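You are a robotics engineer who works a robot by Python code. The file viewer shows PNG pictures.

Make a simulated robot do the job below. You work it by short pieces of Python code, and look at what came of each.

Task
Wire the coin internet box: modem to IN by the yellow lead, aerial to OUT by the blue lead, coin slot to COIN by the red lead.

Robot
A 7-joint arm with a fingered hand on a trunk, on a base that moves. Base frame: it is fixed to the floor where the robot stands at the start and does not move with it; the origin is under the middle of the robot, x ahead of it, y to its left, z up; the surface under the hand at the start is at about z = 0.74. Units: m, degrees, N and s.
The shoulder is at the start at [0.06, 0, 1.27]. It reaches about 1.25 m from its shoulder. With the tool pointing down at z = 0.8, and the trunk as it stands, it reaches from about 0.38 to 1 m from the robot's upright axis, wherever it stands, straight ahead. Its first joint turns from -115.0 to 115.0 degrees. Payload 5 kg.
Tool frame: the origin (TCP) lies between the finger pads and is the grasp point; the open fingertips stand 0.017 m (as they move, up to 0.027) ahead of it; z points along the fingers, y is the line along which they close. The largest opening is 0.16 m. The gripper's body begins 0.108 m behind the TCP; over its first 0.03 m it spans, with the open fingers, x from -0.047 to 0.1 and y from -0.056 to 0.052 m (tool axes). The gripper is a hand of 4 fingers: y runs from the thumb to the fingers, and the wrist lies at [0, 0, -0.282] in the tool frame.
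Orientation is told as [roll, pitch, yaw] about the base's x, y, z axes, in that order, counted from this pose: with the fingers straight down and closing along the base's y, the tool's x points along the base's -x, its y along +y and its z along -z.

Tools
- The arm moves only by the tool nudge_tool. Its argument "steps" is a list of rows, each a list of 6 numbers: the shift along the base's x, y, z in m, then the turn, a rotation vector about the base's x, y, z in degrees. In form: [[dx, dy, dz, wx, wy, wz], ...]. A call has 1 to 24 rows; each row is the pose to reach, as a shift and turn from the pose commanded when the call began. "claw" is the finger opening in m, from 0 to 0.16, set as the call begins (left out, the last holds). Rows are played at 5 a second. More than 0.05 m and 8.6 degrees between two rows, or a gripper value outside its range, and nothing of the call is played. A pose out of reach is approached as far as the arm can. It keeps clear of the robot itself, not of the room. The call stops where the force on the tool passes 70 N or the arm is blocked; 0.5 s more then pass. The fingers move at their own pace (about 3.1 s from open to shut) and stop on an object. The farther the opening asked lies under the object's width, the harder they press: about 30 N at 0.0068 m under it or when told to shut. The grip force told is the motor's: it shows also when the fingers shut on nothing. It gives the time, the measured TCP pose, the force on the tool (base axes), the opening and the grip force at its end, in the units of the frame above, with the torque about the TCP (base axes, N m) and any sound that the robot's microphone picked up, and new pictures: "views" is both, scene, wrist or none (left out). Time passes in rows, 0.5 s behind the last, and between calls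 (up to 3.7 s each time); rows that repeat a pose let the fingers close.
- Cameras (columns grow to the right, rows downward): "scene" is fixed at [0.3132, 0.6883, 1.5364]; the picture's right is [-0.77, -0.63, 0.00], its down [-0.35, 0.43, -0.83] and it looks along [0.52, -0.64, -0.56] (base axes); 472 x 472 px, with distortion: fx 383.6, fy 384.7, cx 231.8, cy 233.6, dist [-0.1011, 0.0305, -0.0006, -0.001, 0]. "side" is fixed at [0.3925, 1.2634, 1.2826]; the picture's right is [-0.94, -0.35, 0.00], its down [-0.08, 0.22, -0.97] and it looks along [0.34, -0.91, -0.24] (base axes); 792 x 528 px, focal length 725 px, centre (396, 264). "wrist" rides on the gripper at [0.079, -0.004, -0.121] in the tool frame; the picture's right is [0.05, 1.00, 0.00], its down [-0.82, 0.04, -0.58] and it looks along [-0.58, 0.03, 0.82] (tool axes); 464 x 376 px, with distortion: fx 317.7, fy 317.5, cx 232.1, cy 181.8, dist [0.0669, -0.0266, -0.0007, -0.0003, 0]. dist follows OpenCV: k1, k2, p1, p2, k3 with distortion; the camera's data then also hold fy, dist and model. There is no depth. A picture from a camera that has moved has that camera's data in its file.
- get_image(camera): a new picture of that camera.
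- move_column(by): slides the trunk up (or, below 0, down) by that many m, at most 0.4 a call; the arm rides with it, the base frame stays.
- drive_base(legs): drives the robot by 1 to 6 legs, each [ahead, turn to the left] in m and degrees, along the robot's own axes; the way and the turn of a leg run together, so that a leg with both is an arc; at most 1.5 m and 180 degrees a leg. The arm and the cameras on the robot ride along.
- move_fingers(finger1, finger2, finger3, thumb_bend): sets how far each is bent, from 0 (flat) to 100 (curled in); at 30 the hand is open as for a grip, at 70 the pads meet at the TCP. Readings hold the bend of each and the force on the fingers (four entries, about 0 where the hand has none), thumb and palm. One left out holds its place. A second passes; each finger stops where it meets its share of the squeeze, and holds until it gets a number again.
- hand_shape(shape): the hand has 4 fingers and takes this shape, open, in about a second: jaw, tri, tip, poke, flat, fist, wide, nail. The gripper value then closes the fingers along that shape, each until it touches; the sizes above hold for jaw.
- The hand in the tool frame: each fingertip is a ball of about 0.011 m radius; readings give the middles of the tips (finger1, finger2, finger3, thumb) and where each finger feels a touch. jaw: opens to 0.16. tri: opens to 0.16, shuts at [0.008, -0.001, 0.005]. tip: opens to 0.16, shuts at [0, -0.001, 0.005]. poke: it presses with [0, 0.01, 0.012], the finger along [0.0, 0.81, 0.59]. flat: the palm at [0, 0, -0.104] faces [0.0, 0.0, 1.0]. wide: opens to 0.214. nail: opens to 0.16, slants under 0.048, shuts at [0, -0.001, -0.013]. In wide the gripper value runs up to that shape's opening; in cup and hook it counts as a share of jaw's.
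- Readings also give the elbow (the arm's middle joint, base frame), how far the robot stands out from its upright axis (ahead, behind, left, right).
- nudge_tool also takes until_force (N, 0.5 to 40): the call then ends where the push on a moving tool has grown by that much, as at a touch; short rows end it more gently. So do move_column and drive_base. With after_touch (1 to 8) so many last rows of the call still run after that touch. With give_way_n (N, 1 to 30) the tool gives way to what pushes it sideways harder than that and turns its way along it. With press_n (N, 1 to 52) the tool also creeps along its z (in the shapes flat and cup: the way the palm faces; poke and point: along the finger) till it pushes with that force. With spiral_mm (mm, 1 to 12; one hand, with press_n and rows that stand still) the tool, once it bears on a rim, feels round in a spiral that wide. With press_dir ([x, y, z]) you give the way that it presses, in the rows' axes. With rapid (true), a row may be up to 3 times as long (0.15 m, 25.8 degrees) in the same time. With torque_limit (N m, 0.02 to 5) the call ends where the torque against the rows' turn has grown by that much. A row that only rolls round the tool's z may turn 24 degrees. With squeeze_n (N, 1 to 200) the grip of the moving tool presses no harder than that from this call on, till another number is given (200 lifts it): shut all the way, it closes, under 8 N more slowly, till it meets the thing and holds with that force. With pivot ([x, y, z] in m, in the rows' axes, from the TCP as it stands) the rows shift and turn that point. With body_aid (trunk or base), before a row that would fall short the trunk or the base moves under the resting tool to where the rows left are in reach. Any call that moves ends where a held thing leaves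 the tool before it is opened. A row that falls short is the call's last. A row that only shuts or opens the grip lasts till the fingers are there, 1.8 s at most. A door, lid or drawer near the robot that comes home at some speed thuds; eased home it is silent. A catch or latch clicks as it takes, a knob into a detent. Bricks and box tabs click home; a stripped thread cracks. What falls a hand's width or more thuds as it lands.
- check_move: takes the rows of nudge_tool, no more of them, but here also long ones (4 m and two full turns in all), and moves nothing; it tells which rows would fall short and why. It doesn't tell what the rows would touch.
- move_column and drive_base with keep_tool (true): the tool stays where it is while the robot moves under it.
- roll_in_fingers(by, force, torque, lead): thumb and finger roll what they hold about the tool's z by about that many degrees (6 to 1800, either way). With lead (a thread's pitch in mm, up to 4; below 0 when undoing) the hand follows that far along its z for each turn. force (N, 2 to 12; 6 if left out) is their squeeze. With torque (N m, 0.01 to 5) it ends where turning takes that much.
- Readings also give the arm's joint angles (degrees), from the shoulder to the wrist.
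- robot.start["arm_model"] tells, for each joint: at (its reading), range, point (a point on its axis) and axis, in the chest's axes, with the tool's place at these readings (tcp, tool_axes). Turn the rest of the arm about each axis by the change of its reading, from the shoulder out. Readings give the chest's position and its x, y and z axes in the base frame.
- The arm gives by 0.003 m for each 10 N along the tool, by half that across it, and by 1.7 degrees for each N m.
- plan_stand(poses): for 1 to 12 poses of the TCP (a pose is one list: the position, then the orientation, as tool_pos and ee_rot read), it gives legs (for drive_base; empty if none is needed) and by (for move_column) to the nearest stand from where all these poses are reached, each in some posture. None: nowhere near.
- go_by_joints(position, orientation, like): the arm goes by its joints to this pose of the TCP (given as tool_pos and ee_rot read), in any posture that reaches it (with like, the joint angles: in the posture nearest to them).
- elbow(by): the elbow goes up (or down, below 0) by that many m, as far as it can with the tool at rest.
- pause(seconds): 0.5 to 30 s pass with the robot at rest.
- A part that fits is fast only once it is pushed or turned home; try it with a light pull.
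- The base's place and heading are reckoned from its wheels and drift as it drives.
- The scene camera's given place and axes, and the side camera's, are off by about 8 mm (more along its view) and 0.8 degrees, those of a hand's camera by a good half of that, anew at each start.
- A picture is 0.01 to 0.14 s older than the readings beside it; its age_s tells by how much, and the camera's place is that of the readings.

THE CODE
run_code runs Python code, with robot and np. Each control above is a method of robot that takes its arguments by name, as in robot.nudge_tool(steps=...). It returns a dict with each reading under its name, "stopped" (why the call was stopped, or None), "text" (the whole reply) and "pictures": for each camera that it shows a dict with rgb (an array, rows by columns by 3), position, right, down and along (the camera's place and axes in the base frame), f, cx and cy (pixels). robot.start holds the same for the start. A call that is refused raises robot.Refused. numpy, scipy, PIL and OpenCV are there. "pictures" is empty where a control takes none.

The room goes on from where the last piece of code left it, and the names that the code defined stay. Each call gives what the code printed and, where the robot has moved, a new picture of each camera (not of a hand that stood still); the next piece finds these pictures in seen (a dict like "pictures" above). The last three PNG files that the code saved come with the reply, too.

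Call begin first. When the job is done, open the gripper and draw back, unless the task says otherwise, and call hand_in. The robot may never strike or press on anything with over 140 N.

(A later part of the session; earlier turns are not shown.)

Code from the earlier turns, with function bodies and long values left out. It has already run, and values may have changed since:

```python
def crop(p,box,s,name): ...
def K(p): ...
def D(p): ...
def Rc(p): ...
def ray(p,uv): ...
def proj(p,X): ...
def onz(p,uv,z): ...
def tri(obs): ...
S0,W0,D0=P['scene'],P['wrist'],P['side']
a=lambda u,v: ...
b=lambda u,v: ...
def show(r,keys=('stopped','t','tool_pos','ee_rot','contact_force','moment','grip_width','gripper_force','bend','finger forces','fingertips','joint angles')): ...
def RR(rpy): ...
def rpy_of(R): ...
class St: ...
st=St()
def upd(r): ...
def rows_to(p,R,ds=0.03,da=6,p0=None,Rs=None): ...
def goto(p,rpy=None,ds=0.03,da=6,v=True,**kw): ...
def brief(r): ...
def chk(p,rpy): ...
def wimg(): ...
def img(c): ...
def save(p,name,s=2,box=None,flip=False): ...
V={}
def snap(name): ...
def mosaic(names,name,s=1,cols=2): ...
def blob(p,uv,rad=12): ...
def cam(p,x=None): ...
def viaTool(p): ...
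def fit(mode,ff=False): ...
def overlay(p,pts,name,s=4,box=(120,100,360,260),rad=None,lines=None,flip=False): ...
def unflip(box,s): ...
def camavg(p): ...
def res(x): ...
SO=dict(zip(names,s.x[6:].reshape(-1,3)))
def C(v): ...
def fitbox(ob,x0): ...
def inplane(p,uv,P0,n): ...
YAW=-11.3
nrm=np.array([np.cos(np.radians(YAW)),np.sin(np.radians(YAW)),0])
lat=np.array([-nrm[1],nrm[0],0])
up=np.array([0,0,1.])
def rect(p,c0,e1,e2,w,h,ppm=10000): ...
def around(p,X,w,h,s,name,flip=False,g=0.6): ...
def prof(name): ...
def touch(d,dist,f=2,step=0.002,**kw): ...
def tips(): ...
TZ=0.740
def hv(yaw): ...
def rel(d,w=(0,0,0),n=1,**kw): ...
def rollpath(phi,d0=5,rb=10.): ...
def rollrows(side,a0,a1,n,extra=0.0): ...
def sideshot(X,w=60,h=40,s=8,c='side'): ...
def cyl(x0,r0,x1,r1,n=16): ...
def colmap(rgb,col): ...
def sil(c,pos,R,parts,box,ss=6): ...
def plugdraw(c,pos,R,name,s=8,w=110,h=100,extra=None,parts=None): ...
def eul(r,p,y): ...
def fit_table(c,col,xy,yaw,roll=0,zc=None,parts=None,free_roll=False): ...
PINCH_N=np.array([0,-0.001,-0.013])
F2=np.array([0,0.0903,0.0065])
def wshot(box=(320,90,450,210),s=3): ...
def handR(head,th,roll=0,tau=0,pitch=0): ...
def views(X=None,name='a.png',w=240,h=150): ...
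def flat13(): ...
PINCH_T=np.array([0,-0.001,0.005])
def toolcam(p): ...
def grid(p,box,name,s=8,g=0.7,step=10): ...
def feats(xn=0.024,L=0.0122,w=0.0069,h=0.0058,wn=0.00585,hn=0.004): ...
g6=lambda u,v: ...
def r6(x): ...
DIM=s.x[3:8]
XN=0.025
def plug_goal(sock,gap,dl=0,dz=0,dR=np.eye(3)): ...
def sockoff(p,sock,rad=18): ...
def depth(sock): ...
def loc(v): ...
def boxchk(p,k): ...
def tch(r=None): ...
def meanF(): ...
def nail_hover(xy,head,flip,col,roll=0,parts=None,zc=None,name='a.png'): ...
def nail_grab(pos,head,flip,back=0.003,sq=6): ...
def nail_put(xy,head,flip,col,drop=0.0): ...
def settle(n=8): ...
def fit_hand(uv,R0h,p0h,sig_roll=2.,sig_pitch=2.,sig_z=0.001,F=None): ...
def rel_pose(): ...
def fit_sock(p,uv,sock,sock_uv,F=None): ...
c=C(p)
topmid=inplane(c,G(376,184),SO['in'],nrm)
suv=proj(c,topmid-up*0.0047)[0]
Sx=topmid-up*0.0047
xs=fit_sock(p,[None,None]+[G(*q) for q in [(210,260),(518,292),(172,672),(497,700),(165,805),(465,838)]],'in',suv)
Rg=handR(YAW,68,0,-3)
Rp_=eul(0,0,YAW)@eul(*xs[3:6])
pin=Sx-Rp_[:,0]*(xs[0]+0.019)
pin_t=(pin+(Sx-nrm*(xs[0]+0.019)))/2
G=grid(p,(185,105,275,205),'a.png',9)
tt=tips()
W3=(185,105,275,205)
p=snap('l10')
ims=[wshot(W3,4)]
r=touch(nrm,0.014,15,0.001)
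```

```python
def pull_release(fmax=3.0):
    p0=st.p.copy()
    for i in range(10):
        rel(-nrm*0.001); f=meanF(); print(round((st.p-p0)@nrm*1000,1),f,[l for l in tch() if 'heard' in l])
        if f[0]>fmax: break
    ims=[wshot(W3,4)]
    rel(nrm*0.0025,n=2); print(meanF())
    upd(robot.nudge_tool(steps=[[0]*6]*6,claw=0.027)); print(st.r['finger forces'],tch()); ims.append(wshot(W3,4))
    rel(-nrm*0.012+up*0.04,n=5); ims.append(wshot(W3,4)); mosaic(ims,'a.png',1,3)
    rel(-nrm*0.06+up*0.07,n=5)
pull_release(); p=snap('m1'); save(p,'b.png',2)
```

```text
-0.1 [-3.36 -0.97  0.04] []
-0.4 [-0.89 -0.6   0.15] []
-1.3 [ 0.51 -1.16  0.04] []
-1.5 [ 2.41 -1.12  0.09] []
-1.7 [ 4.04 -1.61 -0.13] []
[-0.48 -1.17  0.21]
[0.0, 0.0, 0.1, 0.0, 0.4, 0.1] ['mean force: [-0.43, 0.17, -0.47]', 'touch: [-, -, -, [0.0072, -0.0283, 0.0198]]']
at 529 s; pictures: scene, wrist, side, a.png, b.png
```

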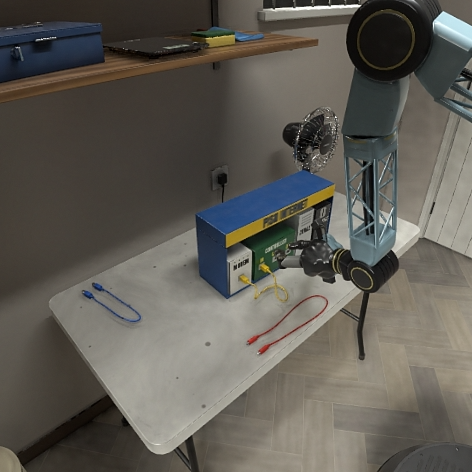

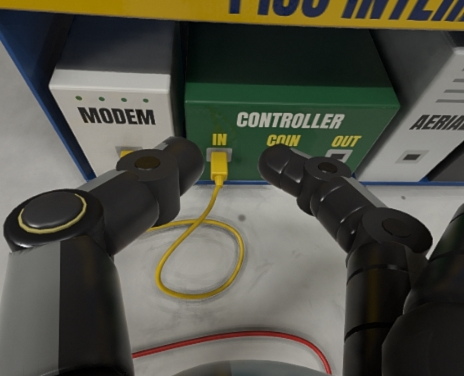

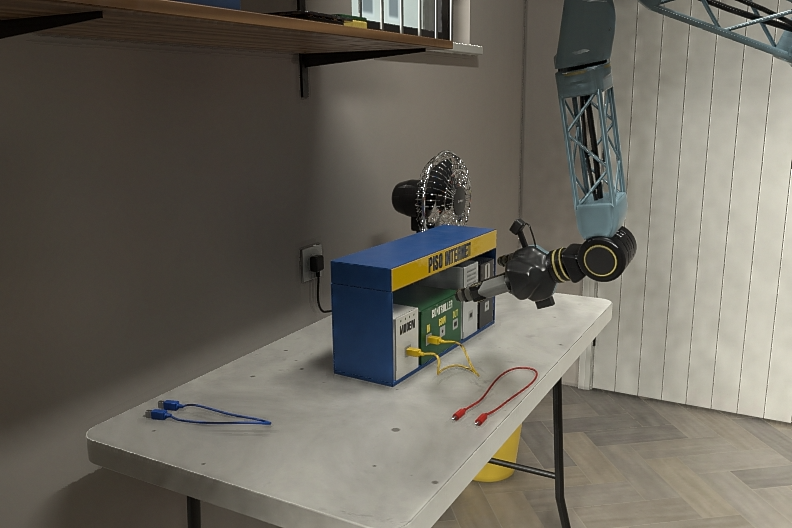

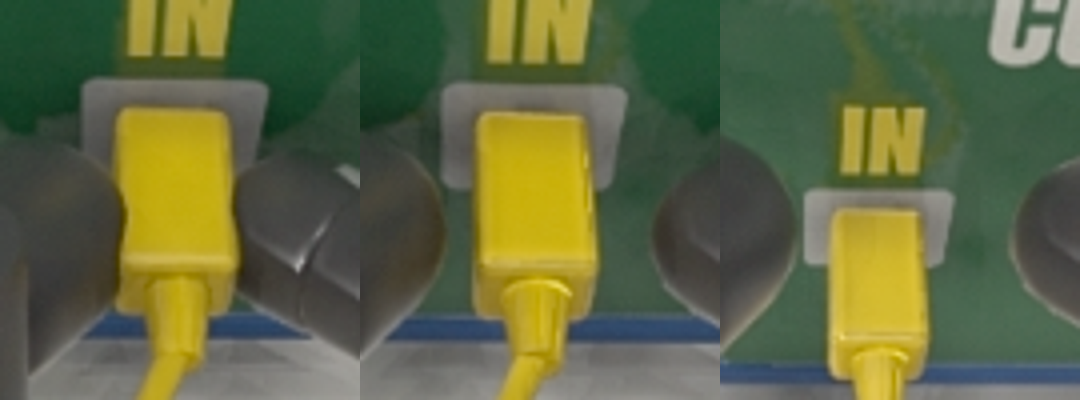

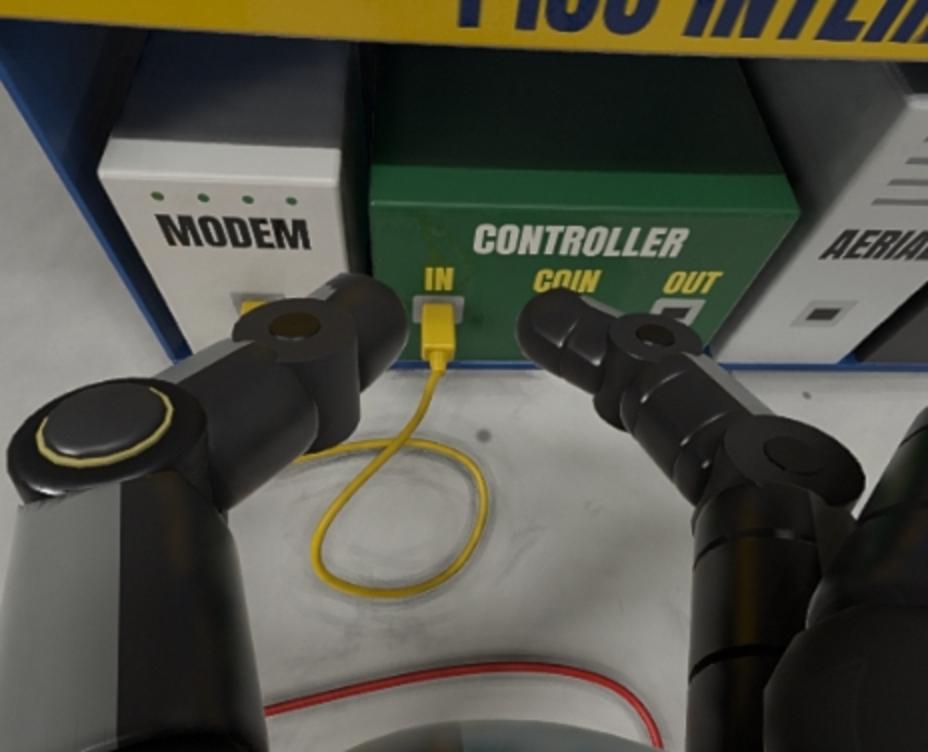

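```python
goto([0.64,0.05,1.0],[0,0,170],v=False)
goto([0.66,0.18,1.0],[0,0,-100],v=False)
goto([0.72,0.25,0.98],[0,-15,-10],v=False)
upd(robot.nudge_tool(steps=[[0]*6],claw=0.16))
print(chk([1.0,0.30,0.82],[0,-30,10]))
goto([0.98,0.29,0.85],[0,-25,10]); p=snap('b1'); save(p,'a.png',2)
```

```text
every row is in reach
fingertips at the last pose, as now bent (base frame): [[0.946, 0.417, 0.817], [0.988, 0.39, 0.814], [0.997, 0.426, 0.847], [1.018, 0.209, 0.816]]
stopped: None | t: 545.3 | tool_pos: [0.98, 0.2874, 0.8494] | ee_rot: [0.1, -24.5, 9.7] | contact_force: [0.2, -0.3, 0.0] | grip_width: 0.1588 | gripper_force: 0.0 | joint angles: [-6.7, 74.0, 23.5, 62.4, -51.6, 28.3, -48.4] | elbow: [0.5412, 0.075, 1.3796]
at 546 s; pictures: scene, wrist, side, a.png
```

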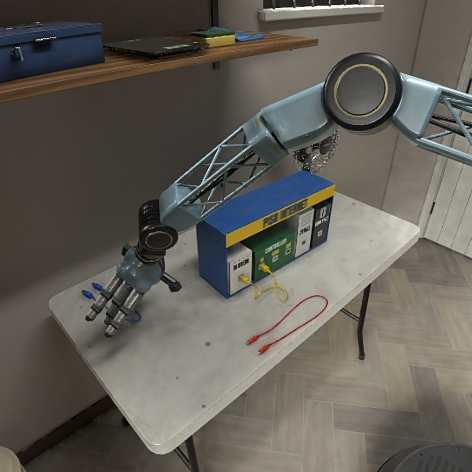

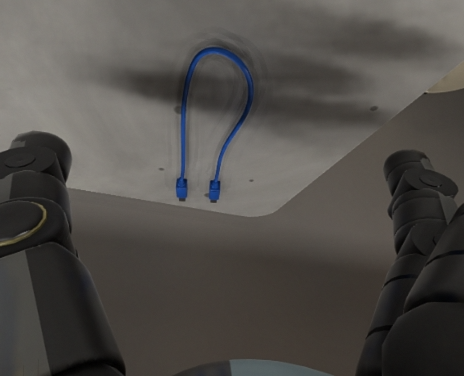

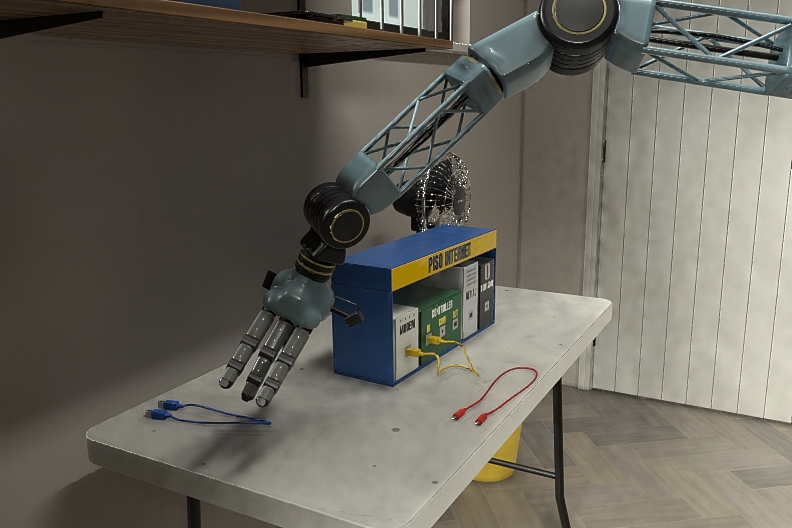

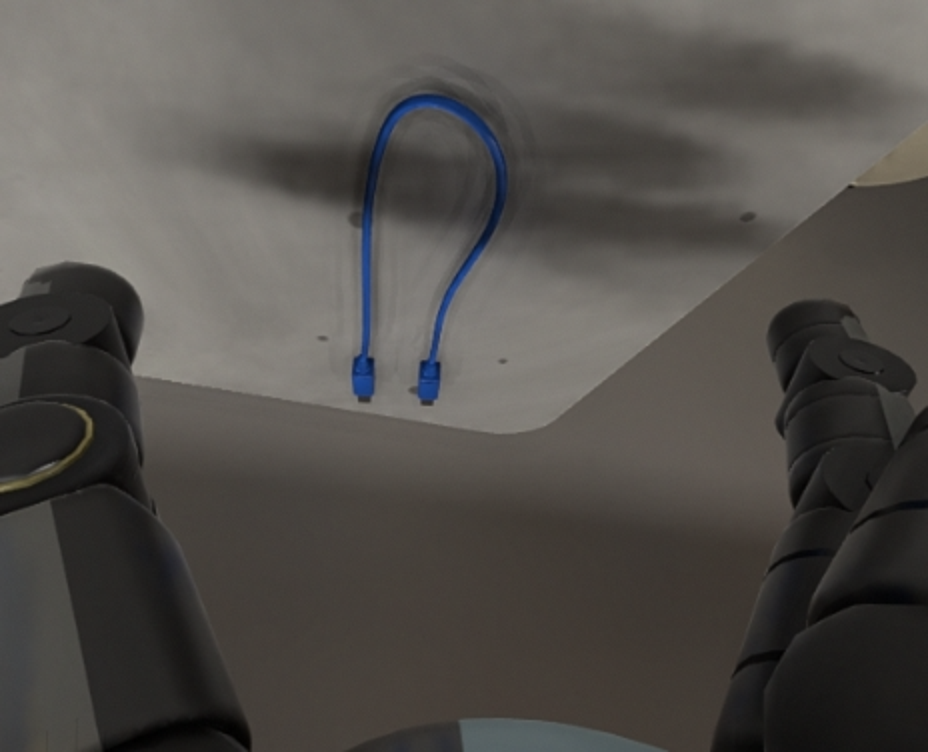

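```python
c=C('b1')
for nm,uv,z in [('apex',(215,51),TZ+0.0022),('legR',(184,100),TZ+0.002),('legL',(251,95),TZ+0.002),('b1',(181.5,189),TZ+0.008),('b2',(214.5,191),TZ+0.008)]: print(nm,onz(c,uv,z))
print(tri([(c,(215,51)),(S0,(139,319))]))
save(V['b1'],'a.png',10,(160,165,240,215),flip=True)
```

```text
apex [0.9982 0.2783 0.7422]
legR [1.0515 0.2617 0.742 ]
legL [1.0326 0.3144 0.742 ]
b1 [1.1997 0.2734 0.748 ]
b2 [1.1949 0.3138 0.748 ]
(array([0.9852, 0.2766, 0.7523]), [array([ 0.5, -6.6]), array([-0.9, -1.1])])
at 546 s; pictures: a.png
```

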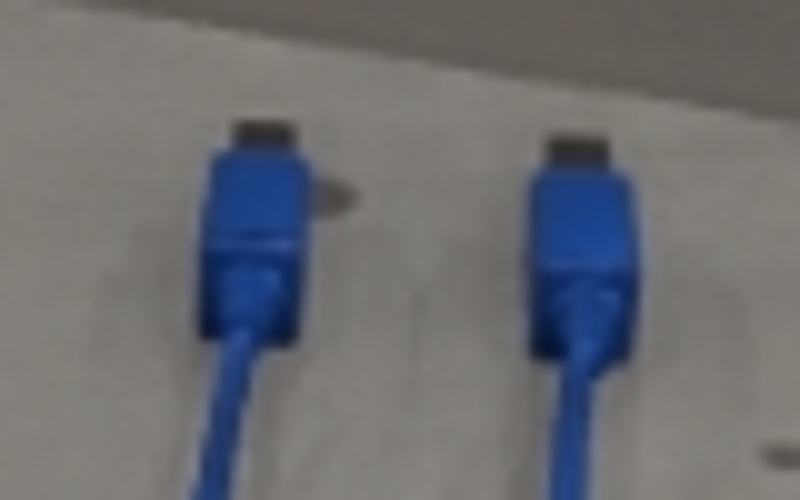

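```python
Rk=RR([3,-28,10]); TH=np.array([0,-0.092,0.004]); hk=np.array([1.030,0.286,TZ+0.016])
print(chk(hk-Rk@TH,[3,-28,10]))
goto(hk-Rk@TH+[0,0,0.05],Rk,ds=0.02); p=snap('b2'); print(tips())
goto(hk-Rk@TH+[0,0,0.012],Rk,ds=0.02); p=snap('b3'); print(tips())
around(img('side'),hk,160,100,6,'a.png')
```

```text
every row is in reach
fingertips at the last pose, as now bent (base frame): [[0.953, 0.493, 0.768], [0.995, 0.468, 0.762], [1.005, 0.503, 0.796], [1.031, 0.287, 0.756]]
stopped: None | t: 547.2 | tool_pos: [1.0103, 0.3777, 0.8133] | ee_rot: [2.6, -27.9, 10.1] | contact_force: [0.1, 0.2, 0.5] | grip_width: 0.1588 | gripper_force: 0.0 | joint angles: [-12.7, 83.4, 25.6, 46.7, -50.2, 29.6, -51.4] | elbow: [0.5431, 0.1284, 1.2945]
[[0.9526 0.4938 0.8183]
 [0.9946 0.4689 0.8125]
 [1.0057 0.5034 0.8471]
 [1.0305 0.2886 0.8056]]
stopped: None | t: 548.5 | tool_pos: [1.011, 0.3754, 0.774] | ee_rot: [2.9, -28.1, 10.1] | contact_force: [0.4, -0.7, -1.0] | grip_width: 0.1588 | gripper_force: 0.0 | joint angles: [-13.3, 87.4, 25.3, 43.2, -50.1, 28.3, -52.2] | elbow: [0.5419, 0.1332, 1.261]
[[0.9531 0.4914 0.7783]
 [0.9951 0.4665 0.7725]
 [1.0063 0.501  0.8071]
 [1.031  0.2862 0.7656]]
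at 549 s; pictures: scene, wrist, side, a.png
```

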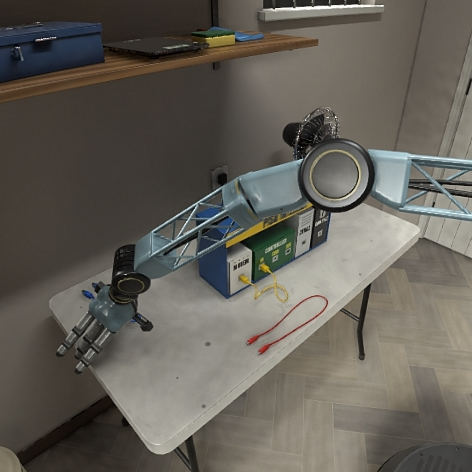

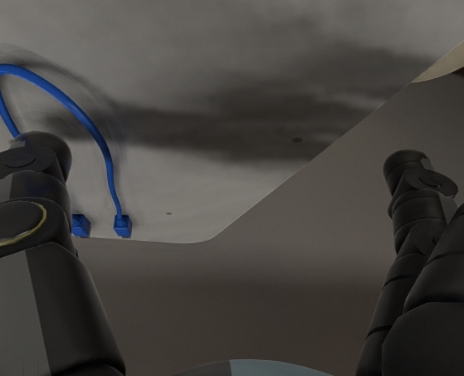

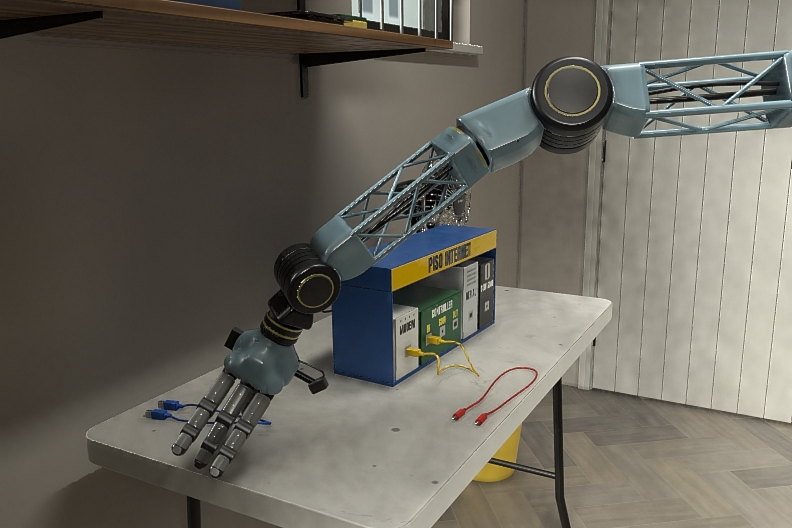

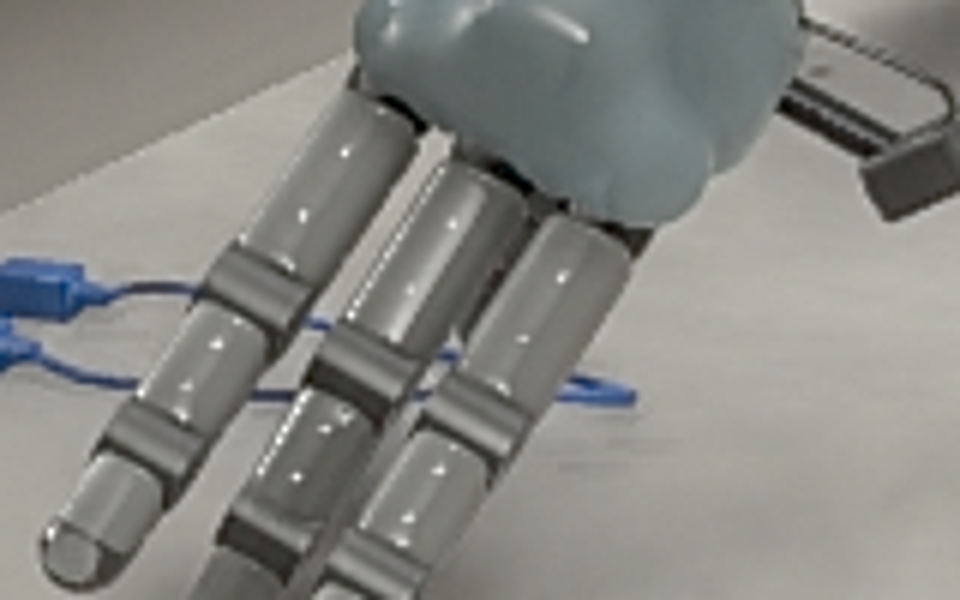

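```python
r=touch([0,0,-1],0.02,2,0.001); print(tips(),r['finger forces'],tch())
dd=np.array([-1,-0.03,0]); ims=[]
for dist in (0.06,0.10):
    r=rel(dd*dist,n=int(dist/0.008),press_n=1.2,press_dir=[0,0,-1]); print(tips()[3],r['finger forces'],r['contact_force'],r['stopped']); ims.append(wimg()['rgb'])
mosaic(ims,'a.png')
```

```text
[[0.9514 0.4906 0.7643]
 [0.9935 0.4657 0.7588]
 [1.0045 0.5004 0.7933]
 [1.0305 0.2844 0.7512]] [0.1, 0.0, 0.1, 0.1, 1.2, 0.1] ['touch: [-, -, -, [0.0048, -0.0933, 0.0154]]', 'stopped in row 19: the force on the tool changed by as much as was asked; the commanded po']
[0.9711 0.2845 0.7517] [0.0, 0.1, 0.1, 0.0, 1.6, 0.1] [0.3, -0.2, 1.7] None
[0.8703 0.2798 0.751 ] [0.0, 0.0, 0.1, 0.1, 1.1, 0.1] [-0.1, 0.4, 1.7] None
at 558 s; pictures: scene, wrist, side, a.png
```

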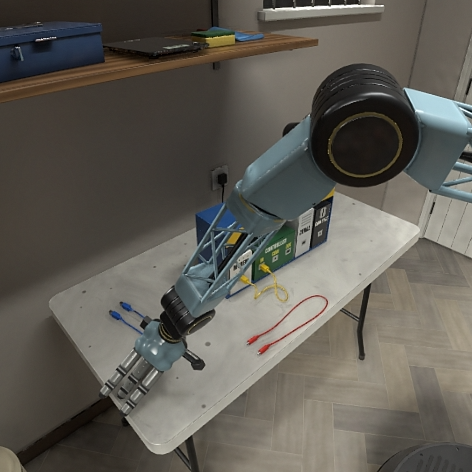

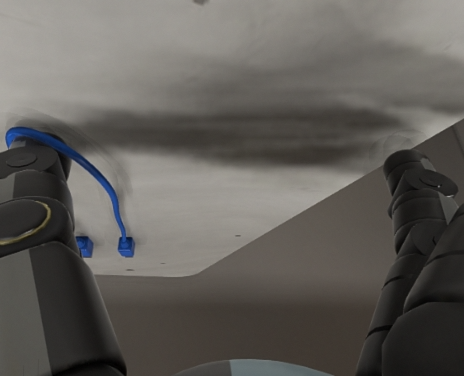

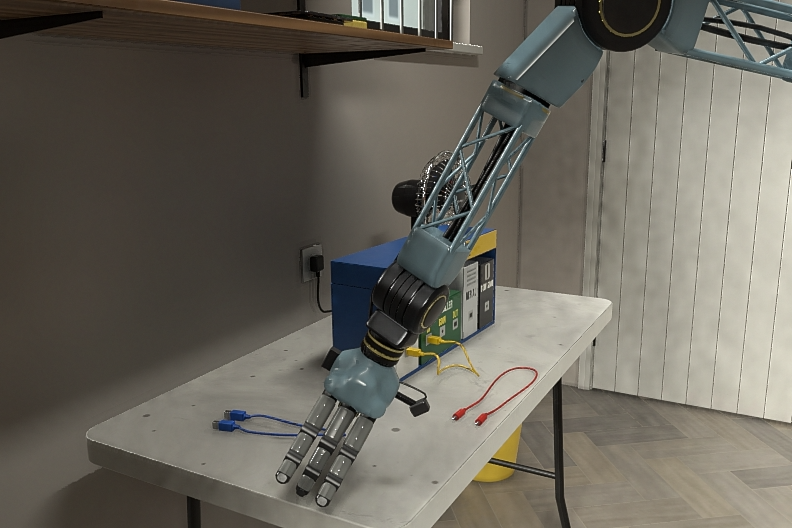

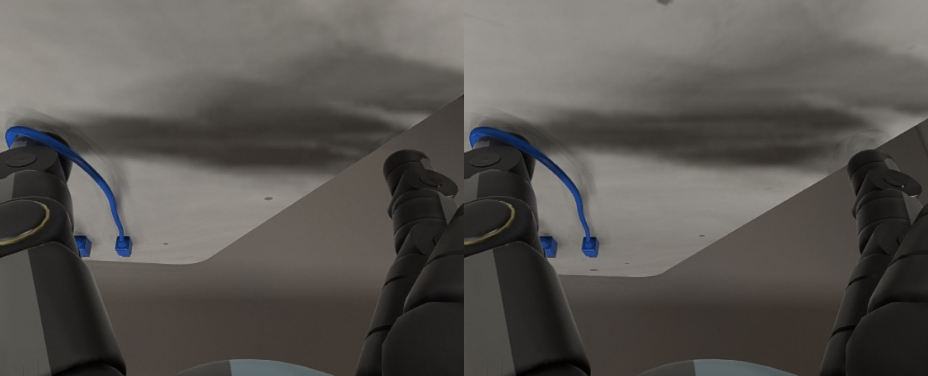

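```python
r=rel(dd*0.17,n=22,press_n=1.2,press_dir=[0,0,-1]); print(tips()[3],r['finger forces'],r['contact_force'],r['stopped'])
rel([0.012,0,0.003],n=2); rel([0.01,0,0.06],n=4)
goto([0.84,0.29,0.85],[0,0,5]); p=snap('b4'); save(p,'a.png',2)
```

```text
[0.6995 0.2744 0.7514] [0.0, 0.0, 0.0, 0.0, 2.5, 0.1] [0.5, 0.6, 2.6] None
stopped: None | t: 568.8 | tool_pos: [0.8418, 0.2925, 0.85] | ee_rot: [0.0, -0.1, 5.0] | contact_force: [0.1, -0.3, 0.4] | grip_width: 0.1599 | gripper_force: 0.0 | joint angles: [-6.3, 70.7, 26.8, 67.7, -34.4, 49.1, -55.2] | elbow: [0.5362, 0.0733, 1.4041]
at 569 s; pictures: scene, wrist, side, a.png
```

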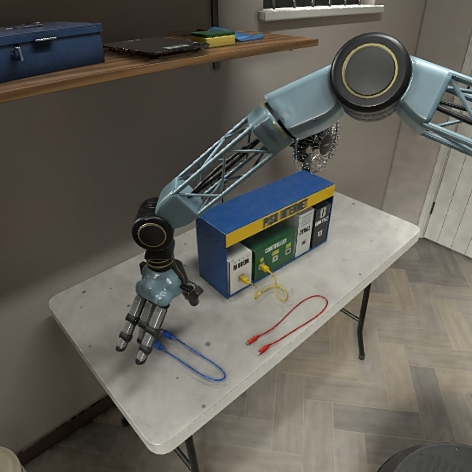

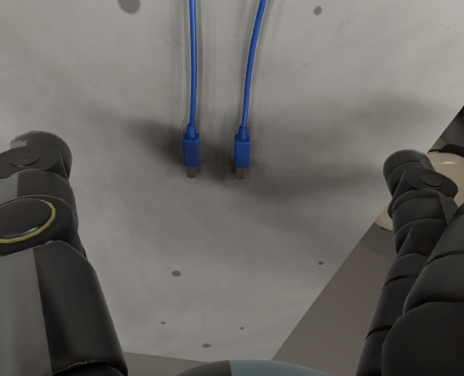

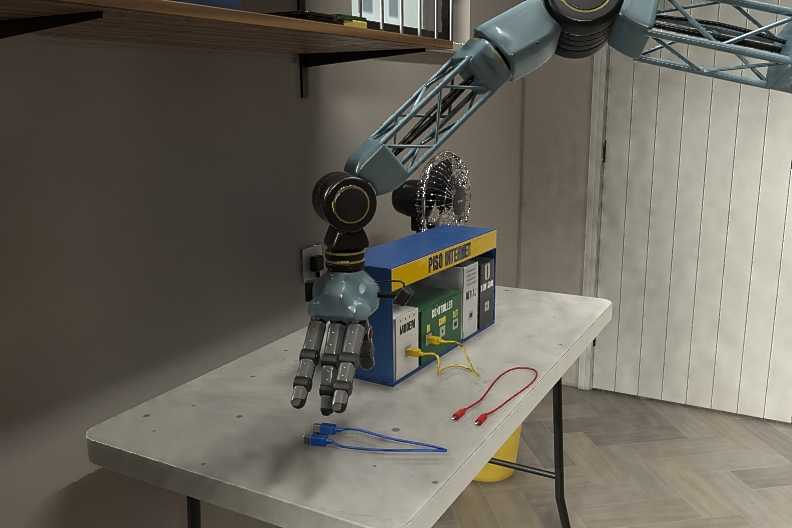

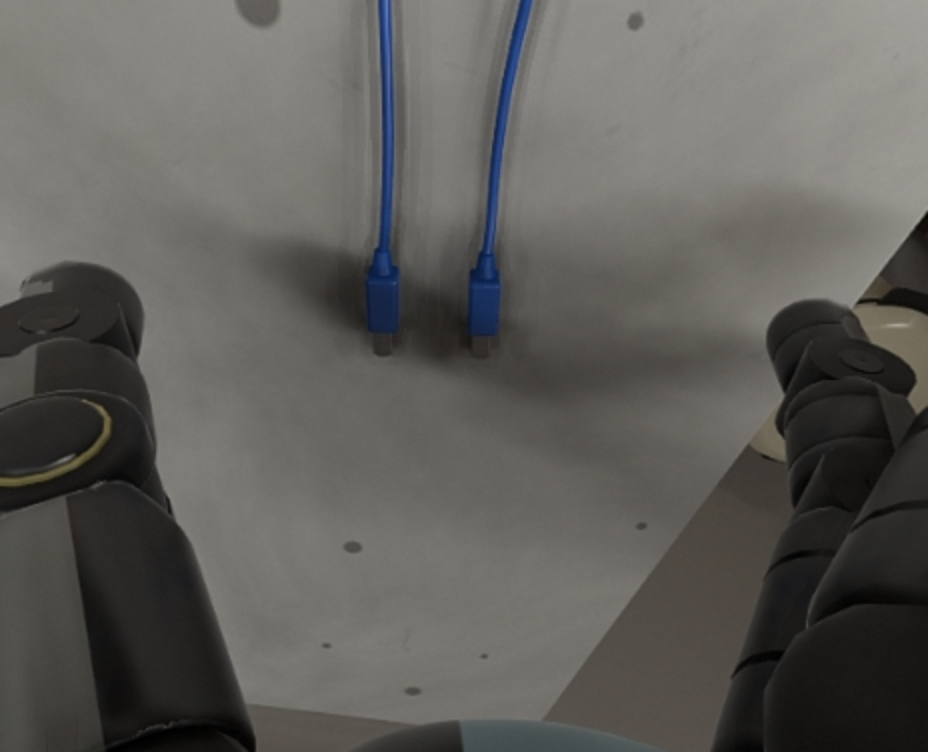

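```python
c=C('b4'); g1=onz(c,(191.5,152),TZ+0.012); g2=onz(c,(242,153),TZ+0.012)
b1p,R,x,e=fit_table(c,'b',g1[:2],5); b1h=x[2]; print(b1p,x,e); plugdraw(c,b1p,R,'b.png'); b2p,R,x,e=fit_table(c,'b',g2[:2],5); print(b2p,x,e)
Rd=RR([0,0,b1h]); tgt=b1p+hv(b1h+90)*0.002; tgt[2]=TZ+0.024
goto(tgt+[0,0,0.014]-Rd@F2,Rd,ds=0.02); p=snap('b5')
pos,R,x,e=fit_table(C(p),'b',b1p[:2],b1h); print(pos,x,e,tips()[1])
d=pos+hv(b1h+90)*0.002-tips()[1]; d[2]=-0.005; rel(d,n=2)
r=touch([0,0,-1],0.016,2.5,0.001); print(tips()[1],r['finger forces'],tch())
ims=[wshot()]
for i in range(2):
    r=rel(hv(b1h-75)*0.023,n=6,press_n=2.5,press_dir=[0,0,-1]); print(tips()[1],r['finger forces'],r['contact_force']); ims.append(wshot())
rel([0,0,0.04],n=3); mosaic(ims,'a.png',1,3)
```

```text
[0.8919 0.2665 0.747 ] [891.9393 266.4779   4.5226] 669.2310791015625
[0.8877 0.3086 0.747 ] [887.6806 308.556    5.6774] 774.0091552734375
stopped: None | t: 571.3 | tool_pos: [0.898, 0.1762, 0.7838] | ee_rot: [0.1, 0.1, 4.7] | contact_force: [0.3, -0.5, 0.1] | grip_width: 0.1599 | gripper_force: 0.0 | joint angles: [0.4, 79.0, 26.2, 57.8, -34.3, 50.0, -65.9] | elbow: [0.5578, 0.0142, 1.3357]
[0.892  0.2658 0.747 ] [892.0152 265.7752   4.0019] 270.099365234375 [0.8903 0.2679 0.7784]
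[0.8926 0.269  0.7634] [0.0, 1.4, 0.0, 0.1, 0.0, 0.0] ['touch: [-, [-0.0002, 0.0908, 0.0144], -, -]', 'stopped in row 13: the force on the tool changed by as much as was asked; the commanded po']
[0.8997 0.2492 0.7643] [0.1, 3.1, 0.1, 0.0, 0.0, 0.1] [-0.2, 1.1, 3.4]
[0.9069 0.2312 0.764 ] [0.0, 0.6, 0.1, 0.0, 19.7, 0.0] [-1.6, 21.0, 2.6]
at 580 s; pictures: scene, wrist, side, b.png, a.png
```

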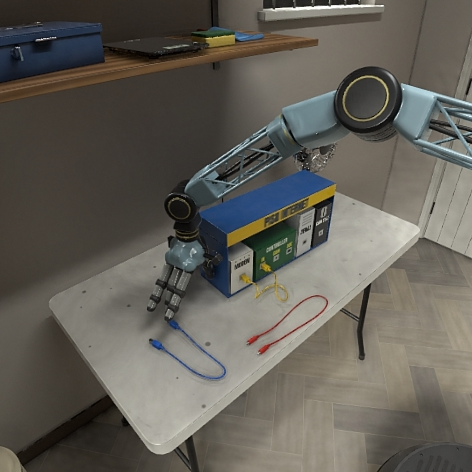

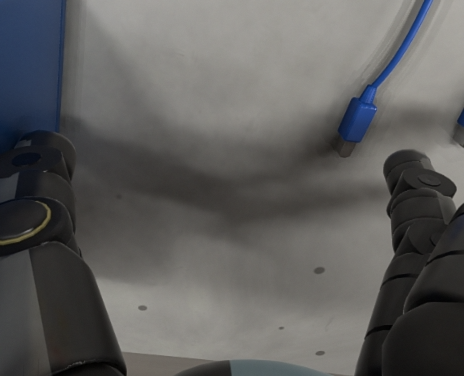

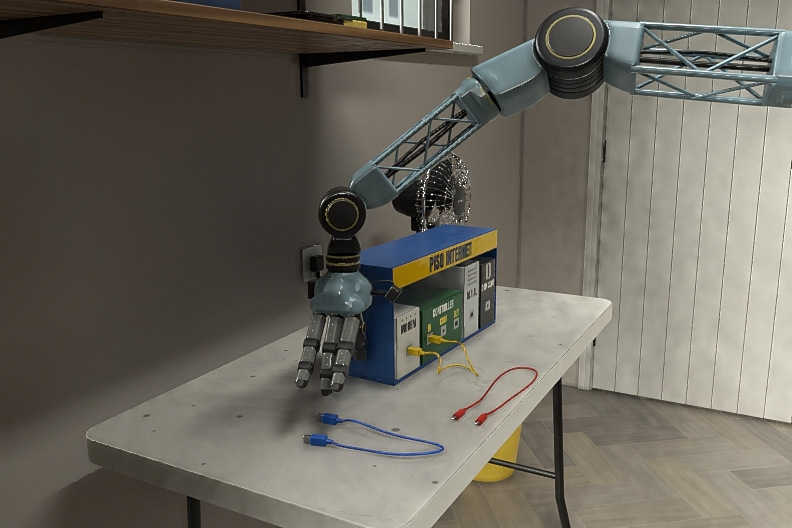

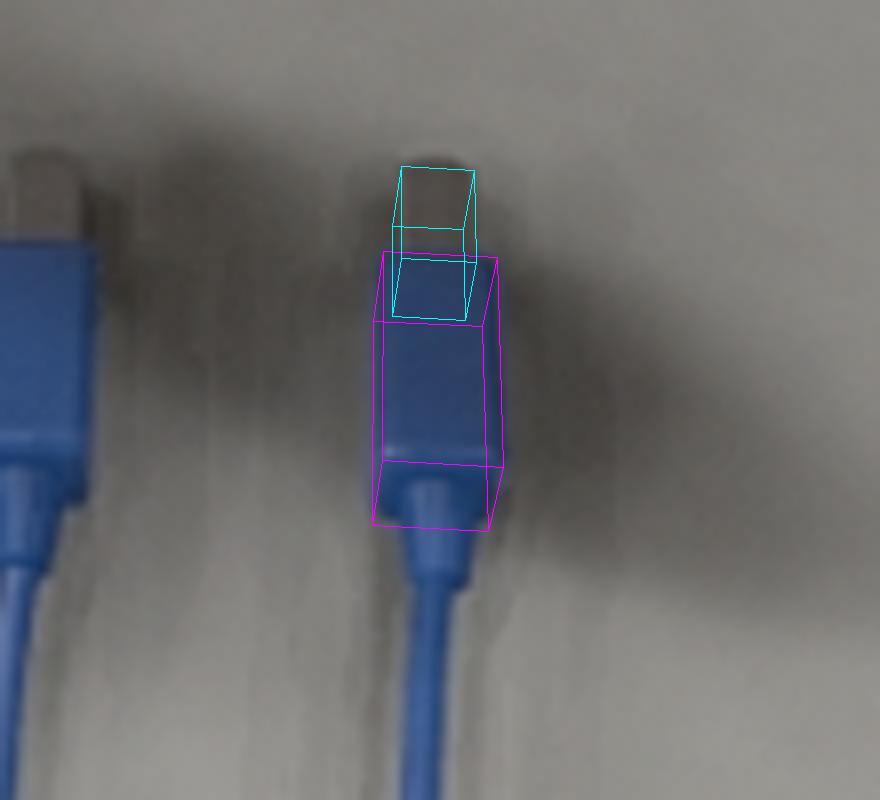

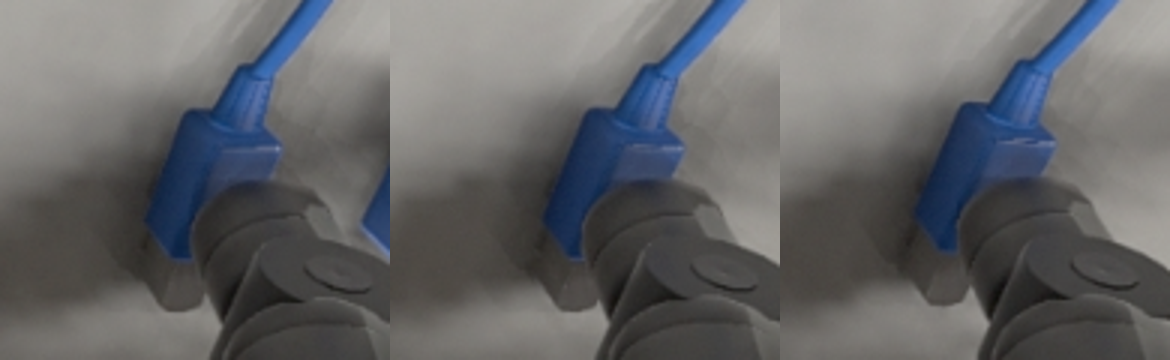

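```python
r=rel([0,0.05,0.02],n=3)
print(r['text'] if isinstance(r,dict) else r)
import inspect
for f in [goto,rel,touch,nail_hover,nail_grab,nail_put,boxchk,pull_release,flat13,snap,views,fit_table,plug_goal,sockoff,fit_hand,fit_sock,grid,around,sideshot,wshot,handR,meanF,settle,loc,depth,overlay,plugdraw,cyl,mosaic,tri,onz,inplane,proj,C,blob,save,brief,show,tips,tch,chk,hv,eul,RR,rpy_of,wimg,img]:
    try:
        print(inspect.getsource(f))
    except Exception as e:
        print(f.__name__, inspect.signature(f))
```

```text
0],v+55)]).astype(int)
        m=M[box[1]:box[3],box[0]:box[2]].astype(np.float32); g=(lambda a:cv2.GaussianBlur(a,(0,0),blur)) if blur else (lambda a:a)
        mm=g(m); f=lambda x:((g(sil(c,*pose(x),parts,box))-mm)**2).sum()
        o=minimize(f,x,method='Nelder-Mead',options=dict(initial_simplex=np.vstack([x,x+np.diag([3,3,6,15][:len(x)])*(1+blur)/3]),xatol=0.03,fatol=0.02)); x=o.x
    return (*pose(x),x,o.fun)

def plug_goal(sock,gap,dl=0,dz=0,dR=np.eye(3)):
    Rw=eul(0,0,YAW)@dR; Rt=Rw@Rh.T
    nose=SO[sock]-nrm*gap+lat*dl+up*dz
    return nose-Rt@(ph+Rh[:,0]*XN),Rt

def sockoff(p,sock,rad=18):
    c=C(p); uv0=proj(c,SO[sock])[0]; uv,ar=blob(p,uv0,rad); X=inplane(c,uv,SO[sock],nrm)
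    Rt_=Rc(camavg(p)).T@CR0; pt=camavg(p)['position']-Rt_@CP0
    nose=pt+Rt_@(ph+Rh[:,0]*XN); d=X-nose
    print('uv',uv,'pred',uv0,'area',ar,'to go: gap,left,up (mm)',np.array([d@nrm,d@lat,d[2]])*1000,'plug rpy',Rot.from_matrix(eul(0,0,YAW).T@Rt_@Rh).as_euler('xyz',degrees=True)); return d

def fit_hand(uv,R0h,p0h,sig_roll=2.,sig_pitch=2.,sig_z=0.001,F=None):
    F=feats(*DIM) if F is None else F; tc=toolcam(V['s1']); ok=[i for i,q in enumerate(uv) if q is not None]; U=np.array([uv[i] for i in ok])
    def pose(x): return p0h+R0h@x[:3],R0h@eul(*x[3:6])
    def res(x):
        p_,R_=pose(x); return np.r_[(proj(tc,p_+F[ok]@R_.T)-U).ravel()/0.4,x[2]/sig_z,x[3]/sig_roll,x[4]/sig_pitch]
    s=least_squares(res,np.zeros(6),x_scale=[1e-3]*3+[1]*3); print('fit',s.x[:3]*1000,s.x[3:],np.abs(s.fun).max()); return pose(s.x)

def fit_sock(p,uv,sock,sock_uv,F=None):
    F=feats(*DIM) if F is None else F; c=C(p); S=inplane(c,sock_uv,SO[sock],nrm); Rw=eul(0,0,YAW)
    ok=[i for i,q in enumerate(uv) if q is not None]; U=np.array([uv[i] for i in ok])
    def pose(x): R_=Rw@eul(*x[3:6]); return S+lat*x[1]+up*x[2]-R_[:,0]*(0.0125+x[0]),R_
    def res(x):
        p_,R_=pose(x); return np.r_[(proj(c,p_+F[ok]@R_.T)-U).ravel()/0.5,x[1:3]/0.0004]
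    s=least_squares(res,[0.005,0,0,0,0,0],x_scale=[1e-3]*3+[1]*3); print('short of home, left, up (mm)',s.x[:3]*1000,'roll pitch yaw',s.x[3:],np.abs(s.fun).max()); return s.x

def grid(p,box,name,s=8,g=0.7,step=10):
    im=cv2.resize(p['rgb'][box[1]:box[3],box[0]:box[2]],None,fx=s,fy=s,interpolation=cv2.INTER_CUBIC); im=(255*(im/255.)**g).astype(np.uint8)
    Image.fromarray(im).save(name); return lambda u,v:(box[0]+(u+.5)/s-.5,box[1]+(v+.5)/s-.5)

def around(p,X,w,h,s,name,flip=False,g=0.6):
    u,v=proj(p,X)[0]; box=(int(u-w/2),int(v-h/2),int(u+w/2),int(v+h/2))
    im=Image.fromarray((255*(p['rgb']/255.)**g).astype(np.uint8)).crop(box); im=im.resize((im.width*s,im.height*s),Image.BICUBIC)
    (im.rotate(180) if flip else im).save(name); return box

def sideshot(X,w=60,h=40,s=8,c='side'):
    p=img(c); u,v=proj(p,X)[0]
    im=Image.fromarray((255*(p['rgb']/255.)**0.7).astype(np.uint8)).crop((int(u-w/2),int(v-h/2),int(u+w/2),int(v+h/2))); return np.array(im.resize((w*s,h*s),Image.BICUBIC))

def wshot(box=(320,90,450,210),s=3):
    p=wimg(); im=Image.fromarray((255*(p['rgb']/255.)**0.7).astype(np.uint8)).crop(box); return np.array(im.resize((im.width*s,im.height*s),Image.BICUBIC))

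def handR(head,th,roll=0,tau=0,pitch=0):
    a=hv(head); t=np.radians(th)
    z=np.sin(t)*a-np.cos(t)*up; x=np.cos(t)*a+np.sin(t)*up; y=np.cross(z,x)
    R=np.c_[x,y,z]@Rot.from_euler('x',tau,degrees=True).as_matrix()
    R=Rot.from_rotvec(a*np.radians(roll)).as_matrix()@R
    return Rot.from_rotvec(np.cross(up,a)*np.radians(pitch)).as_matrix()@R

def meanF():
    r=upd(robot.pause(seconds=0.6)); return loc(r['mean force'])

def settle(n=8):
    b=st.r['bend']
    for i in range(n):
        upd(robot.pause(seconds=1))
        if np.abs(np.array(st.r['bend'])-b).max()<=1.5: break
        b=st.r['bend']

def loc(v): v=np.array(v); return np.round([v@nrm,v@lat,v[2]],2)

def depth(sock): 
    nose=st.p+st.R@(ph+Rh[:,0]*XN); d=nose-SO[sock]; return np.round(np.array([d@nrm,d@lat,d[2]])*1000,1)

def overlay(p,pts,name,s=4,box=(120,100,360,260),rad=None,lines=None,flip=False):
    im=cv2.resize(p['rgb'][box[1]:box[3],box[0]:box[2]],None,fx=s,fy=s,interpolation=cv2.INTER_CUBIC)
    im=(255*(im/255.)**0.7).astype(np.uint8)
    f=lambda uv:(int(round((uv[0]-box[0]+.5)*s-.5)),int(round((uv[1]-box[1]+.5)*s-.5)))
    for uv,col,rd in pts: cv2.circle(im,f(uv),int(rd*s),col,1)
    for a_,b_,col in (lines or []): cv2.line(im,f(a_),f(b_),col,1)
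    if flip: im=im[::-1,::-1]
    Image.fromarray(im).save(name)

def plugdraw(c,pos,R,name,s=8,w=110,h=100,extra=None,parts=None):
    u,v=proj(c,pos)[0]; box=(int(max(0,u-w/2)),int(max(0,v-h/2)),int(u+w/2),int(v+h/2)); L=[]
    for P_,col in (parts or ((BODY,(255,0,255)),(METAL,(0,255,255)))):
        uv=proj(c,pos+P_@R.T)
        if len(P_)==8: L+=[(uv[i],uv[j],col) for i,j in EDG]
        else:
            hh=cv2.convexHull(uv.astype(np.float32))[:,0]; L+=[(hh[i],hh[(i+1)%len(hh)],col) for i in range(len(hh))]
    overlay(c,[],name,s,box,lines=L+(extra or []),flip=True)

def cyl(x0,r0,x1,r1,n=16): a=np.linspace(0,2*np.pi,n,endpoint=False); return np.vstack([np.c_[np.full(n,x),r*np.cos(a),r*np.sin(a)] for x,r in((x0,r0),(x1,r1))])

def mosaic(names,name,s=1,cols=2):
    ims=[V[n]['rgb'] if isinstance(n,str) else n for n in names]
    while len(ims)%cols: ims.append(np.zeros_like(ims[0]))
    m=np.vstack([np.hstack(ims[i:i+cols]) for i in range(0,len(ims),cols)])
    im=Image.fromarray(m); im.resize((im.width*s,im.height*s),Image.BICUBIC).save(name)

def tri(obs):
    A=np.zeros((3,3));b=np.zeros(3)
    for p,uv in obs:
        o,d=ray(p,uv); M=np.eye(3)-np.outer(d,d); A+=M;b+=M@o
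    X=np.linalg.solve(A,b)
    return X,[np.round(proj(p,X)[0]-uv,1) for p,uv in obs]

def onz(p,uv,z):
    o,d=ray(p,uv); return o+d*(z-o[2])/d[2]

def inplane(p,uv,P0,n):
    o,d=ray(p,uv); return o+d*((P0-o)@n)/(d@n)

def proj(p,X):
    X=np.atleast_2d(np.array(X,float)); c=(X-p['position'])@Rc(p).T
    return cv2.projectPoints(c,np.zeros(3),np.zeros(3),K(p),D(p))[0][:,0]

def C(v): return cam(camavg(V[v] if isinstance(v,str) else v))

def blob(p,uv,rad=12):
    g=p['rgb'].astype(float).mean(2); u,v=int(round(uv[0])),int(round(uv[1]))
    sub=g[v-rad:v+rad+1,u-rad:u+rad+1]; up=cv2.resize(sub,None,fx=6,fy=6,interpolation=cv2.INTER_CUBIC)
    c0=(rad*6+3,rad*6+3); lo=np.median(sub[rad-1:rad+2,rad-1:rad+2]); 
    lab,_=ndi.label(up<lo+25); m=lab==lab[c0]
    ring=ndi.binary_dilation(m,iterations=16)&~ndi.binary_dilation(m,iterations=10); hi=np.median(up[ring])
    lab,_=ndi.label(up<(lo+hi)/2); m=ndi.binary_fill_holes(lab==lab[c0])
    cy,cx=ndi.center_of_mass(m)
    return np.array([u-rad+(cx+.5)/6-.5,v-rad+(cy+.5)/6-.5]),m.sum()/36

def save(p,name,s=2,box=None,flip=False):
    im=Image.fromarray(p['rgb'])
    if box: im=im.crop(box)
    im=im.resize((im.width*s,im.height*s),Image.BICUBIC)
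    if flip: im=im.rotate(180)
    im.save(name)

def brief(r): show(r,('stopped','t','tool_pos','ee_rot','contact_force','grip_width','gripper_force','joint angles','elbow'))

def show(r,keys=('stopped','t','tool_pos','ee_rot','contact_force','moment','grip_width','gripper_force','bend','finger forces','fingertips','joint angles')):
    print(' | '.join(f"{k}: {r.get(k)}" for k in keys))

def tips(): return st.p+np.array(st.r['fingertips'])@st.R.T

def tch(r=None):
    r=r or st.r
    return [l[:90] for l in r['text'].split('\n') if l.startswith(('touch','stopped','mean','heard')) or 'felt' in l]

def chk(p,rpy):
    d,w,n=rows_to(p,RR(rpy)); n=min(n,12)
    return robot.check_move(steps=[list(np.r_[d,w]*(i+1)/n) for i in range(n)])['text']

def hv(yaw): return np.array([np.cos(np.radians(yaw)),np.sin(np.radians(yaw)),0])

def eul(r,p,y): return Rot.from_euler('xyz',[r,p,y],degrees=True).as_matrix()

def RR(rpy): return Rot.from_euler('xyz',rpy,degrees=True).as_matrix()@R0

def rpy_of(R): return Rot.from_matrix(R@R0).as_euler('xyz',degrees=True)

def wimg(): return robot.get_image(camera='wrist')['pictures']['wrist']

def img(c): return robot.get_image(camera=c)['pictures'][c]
at 582 s; pictures: scene, wrist, side
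```

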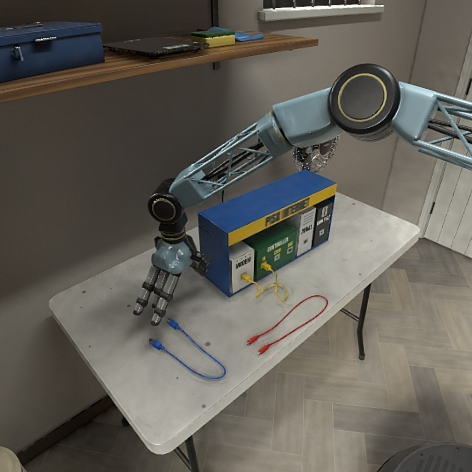

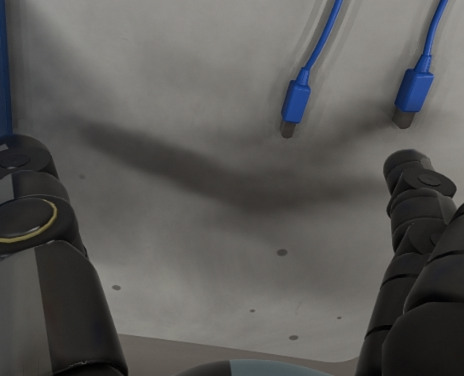

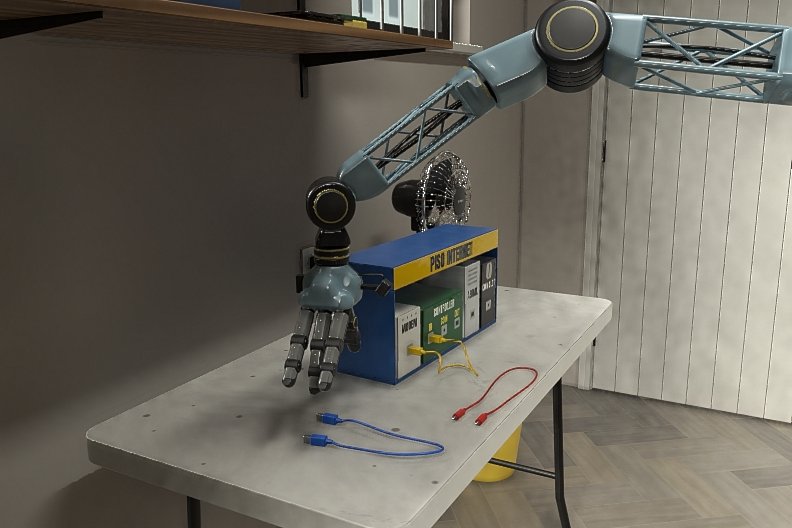

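```python
show(st.r)
print(PINCH_N,PINCH_T,F2,TH,W3,DIM,XN)
```

```text
stopped: None | t: 581.7 | tool_pos: [0.9133, 0.1867, 0.8291] | ee_rot: [0.0, -0.1, 4.7] | contact_force: [0.3, -0.2, 0.7] | moment: [-0.01, 0.03, 0.01] | grip_width: 0.1604 | gripper_force: 0.1 | bend: [1.0, 30.0, 1.0, 23.0] | finger forces: [0.0, 0.0, 0.0, 0.0, 0.1, 0.1] | fingertips: [[0.03, 0.1249, -0.0151], [0.0001, 0.0912, 0.0069], [-0.0312, 0.125, -0.015], [0.0001, -0.0987, 0.0021]] | joint angles: [-0.6, 76.8, 26.4, 55.7, -32.5, 53.7, -66.9]
[ 0.    -0.001 -0.013] [ 0.    -0.001  0.005] [0.     0.0903 0.0065] [ 0.    -0.092  0.004] (185, 105, 275, 205) [0.0232 0.0127 0.0073 0.0054 0.0057] 0.025
at 582 s; pictures: none, as the robot has not moved
```

```python
goto([0.90,0.235,0.83],[0,0,3],v=False)
upd(robot.hand_shape(shape='nail'))
upd(robot.nudge_tool(steps=[[0]*6]*10,claw=0.028))
show(st.r)
b1p,b1h=nail_hover((0.906,0.228),3,False,'b',roll=90)
p=V['nh']
print(fit_table(C(p),'b',(0.906,0.228),3,roll=0)[2:])
print(fit_table(C(p),'b',(0.888,0.309),5,roll=90)[2:])
print(tips())
```

```text
stopped: None | t: 588.1 | tool_pos: [0.902, 0.2337, 0.8296] | ee_rot: [0.0, 0.2, 2.7] | contact_force: [-0.4, 0.3, 0.3] | moment: [0.01, 0.03, 0.0] | grip_width: 0.0292 | gripper_force: 0.1 | bend: [1.0, 68.0, 1.0, 53.0] | finger forces: [0.1, 0.0, 0.0, 0.0, 0.0, 0.1] | fingertips: [[0.03, 0.1249, -0.0151], [0.0002, 0.0233, -0.0115], [-0.0312, 0.125, -0.015], [-0.0003, -0.0268, -0.014]] | joint angles: [-4.0, 76.6, 25.8, 55.6, -31.7, 53.7, -62.2]
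fit [0.9055 0.231  0.746 ] [905.4559 231.0328  -1.7404] 184.41281127929688
(array([904.5644, 230.873 ,  -2.6176]), np.float64(135.26161193847656))
(array([887.5821, 308.6397,   6.9455]), np.float64(166.11634826660156))
[[0.8684 0.3501 0.8011]
 [0.904  0.2504 0.7974]
 [0.9295 0.3537 0.8008]
 [0.9074 0.2004 0.7999]]
at 590 s; pictures: scene, wrist, side, a.png
```

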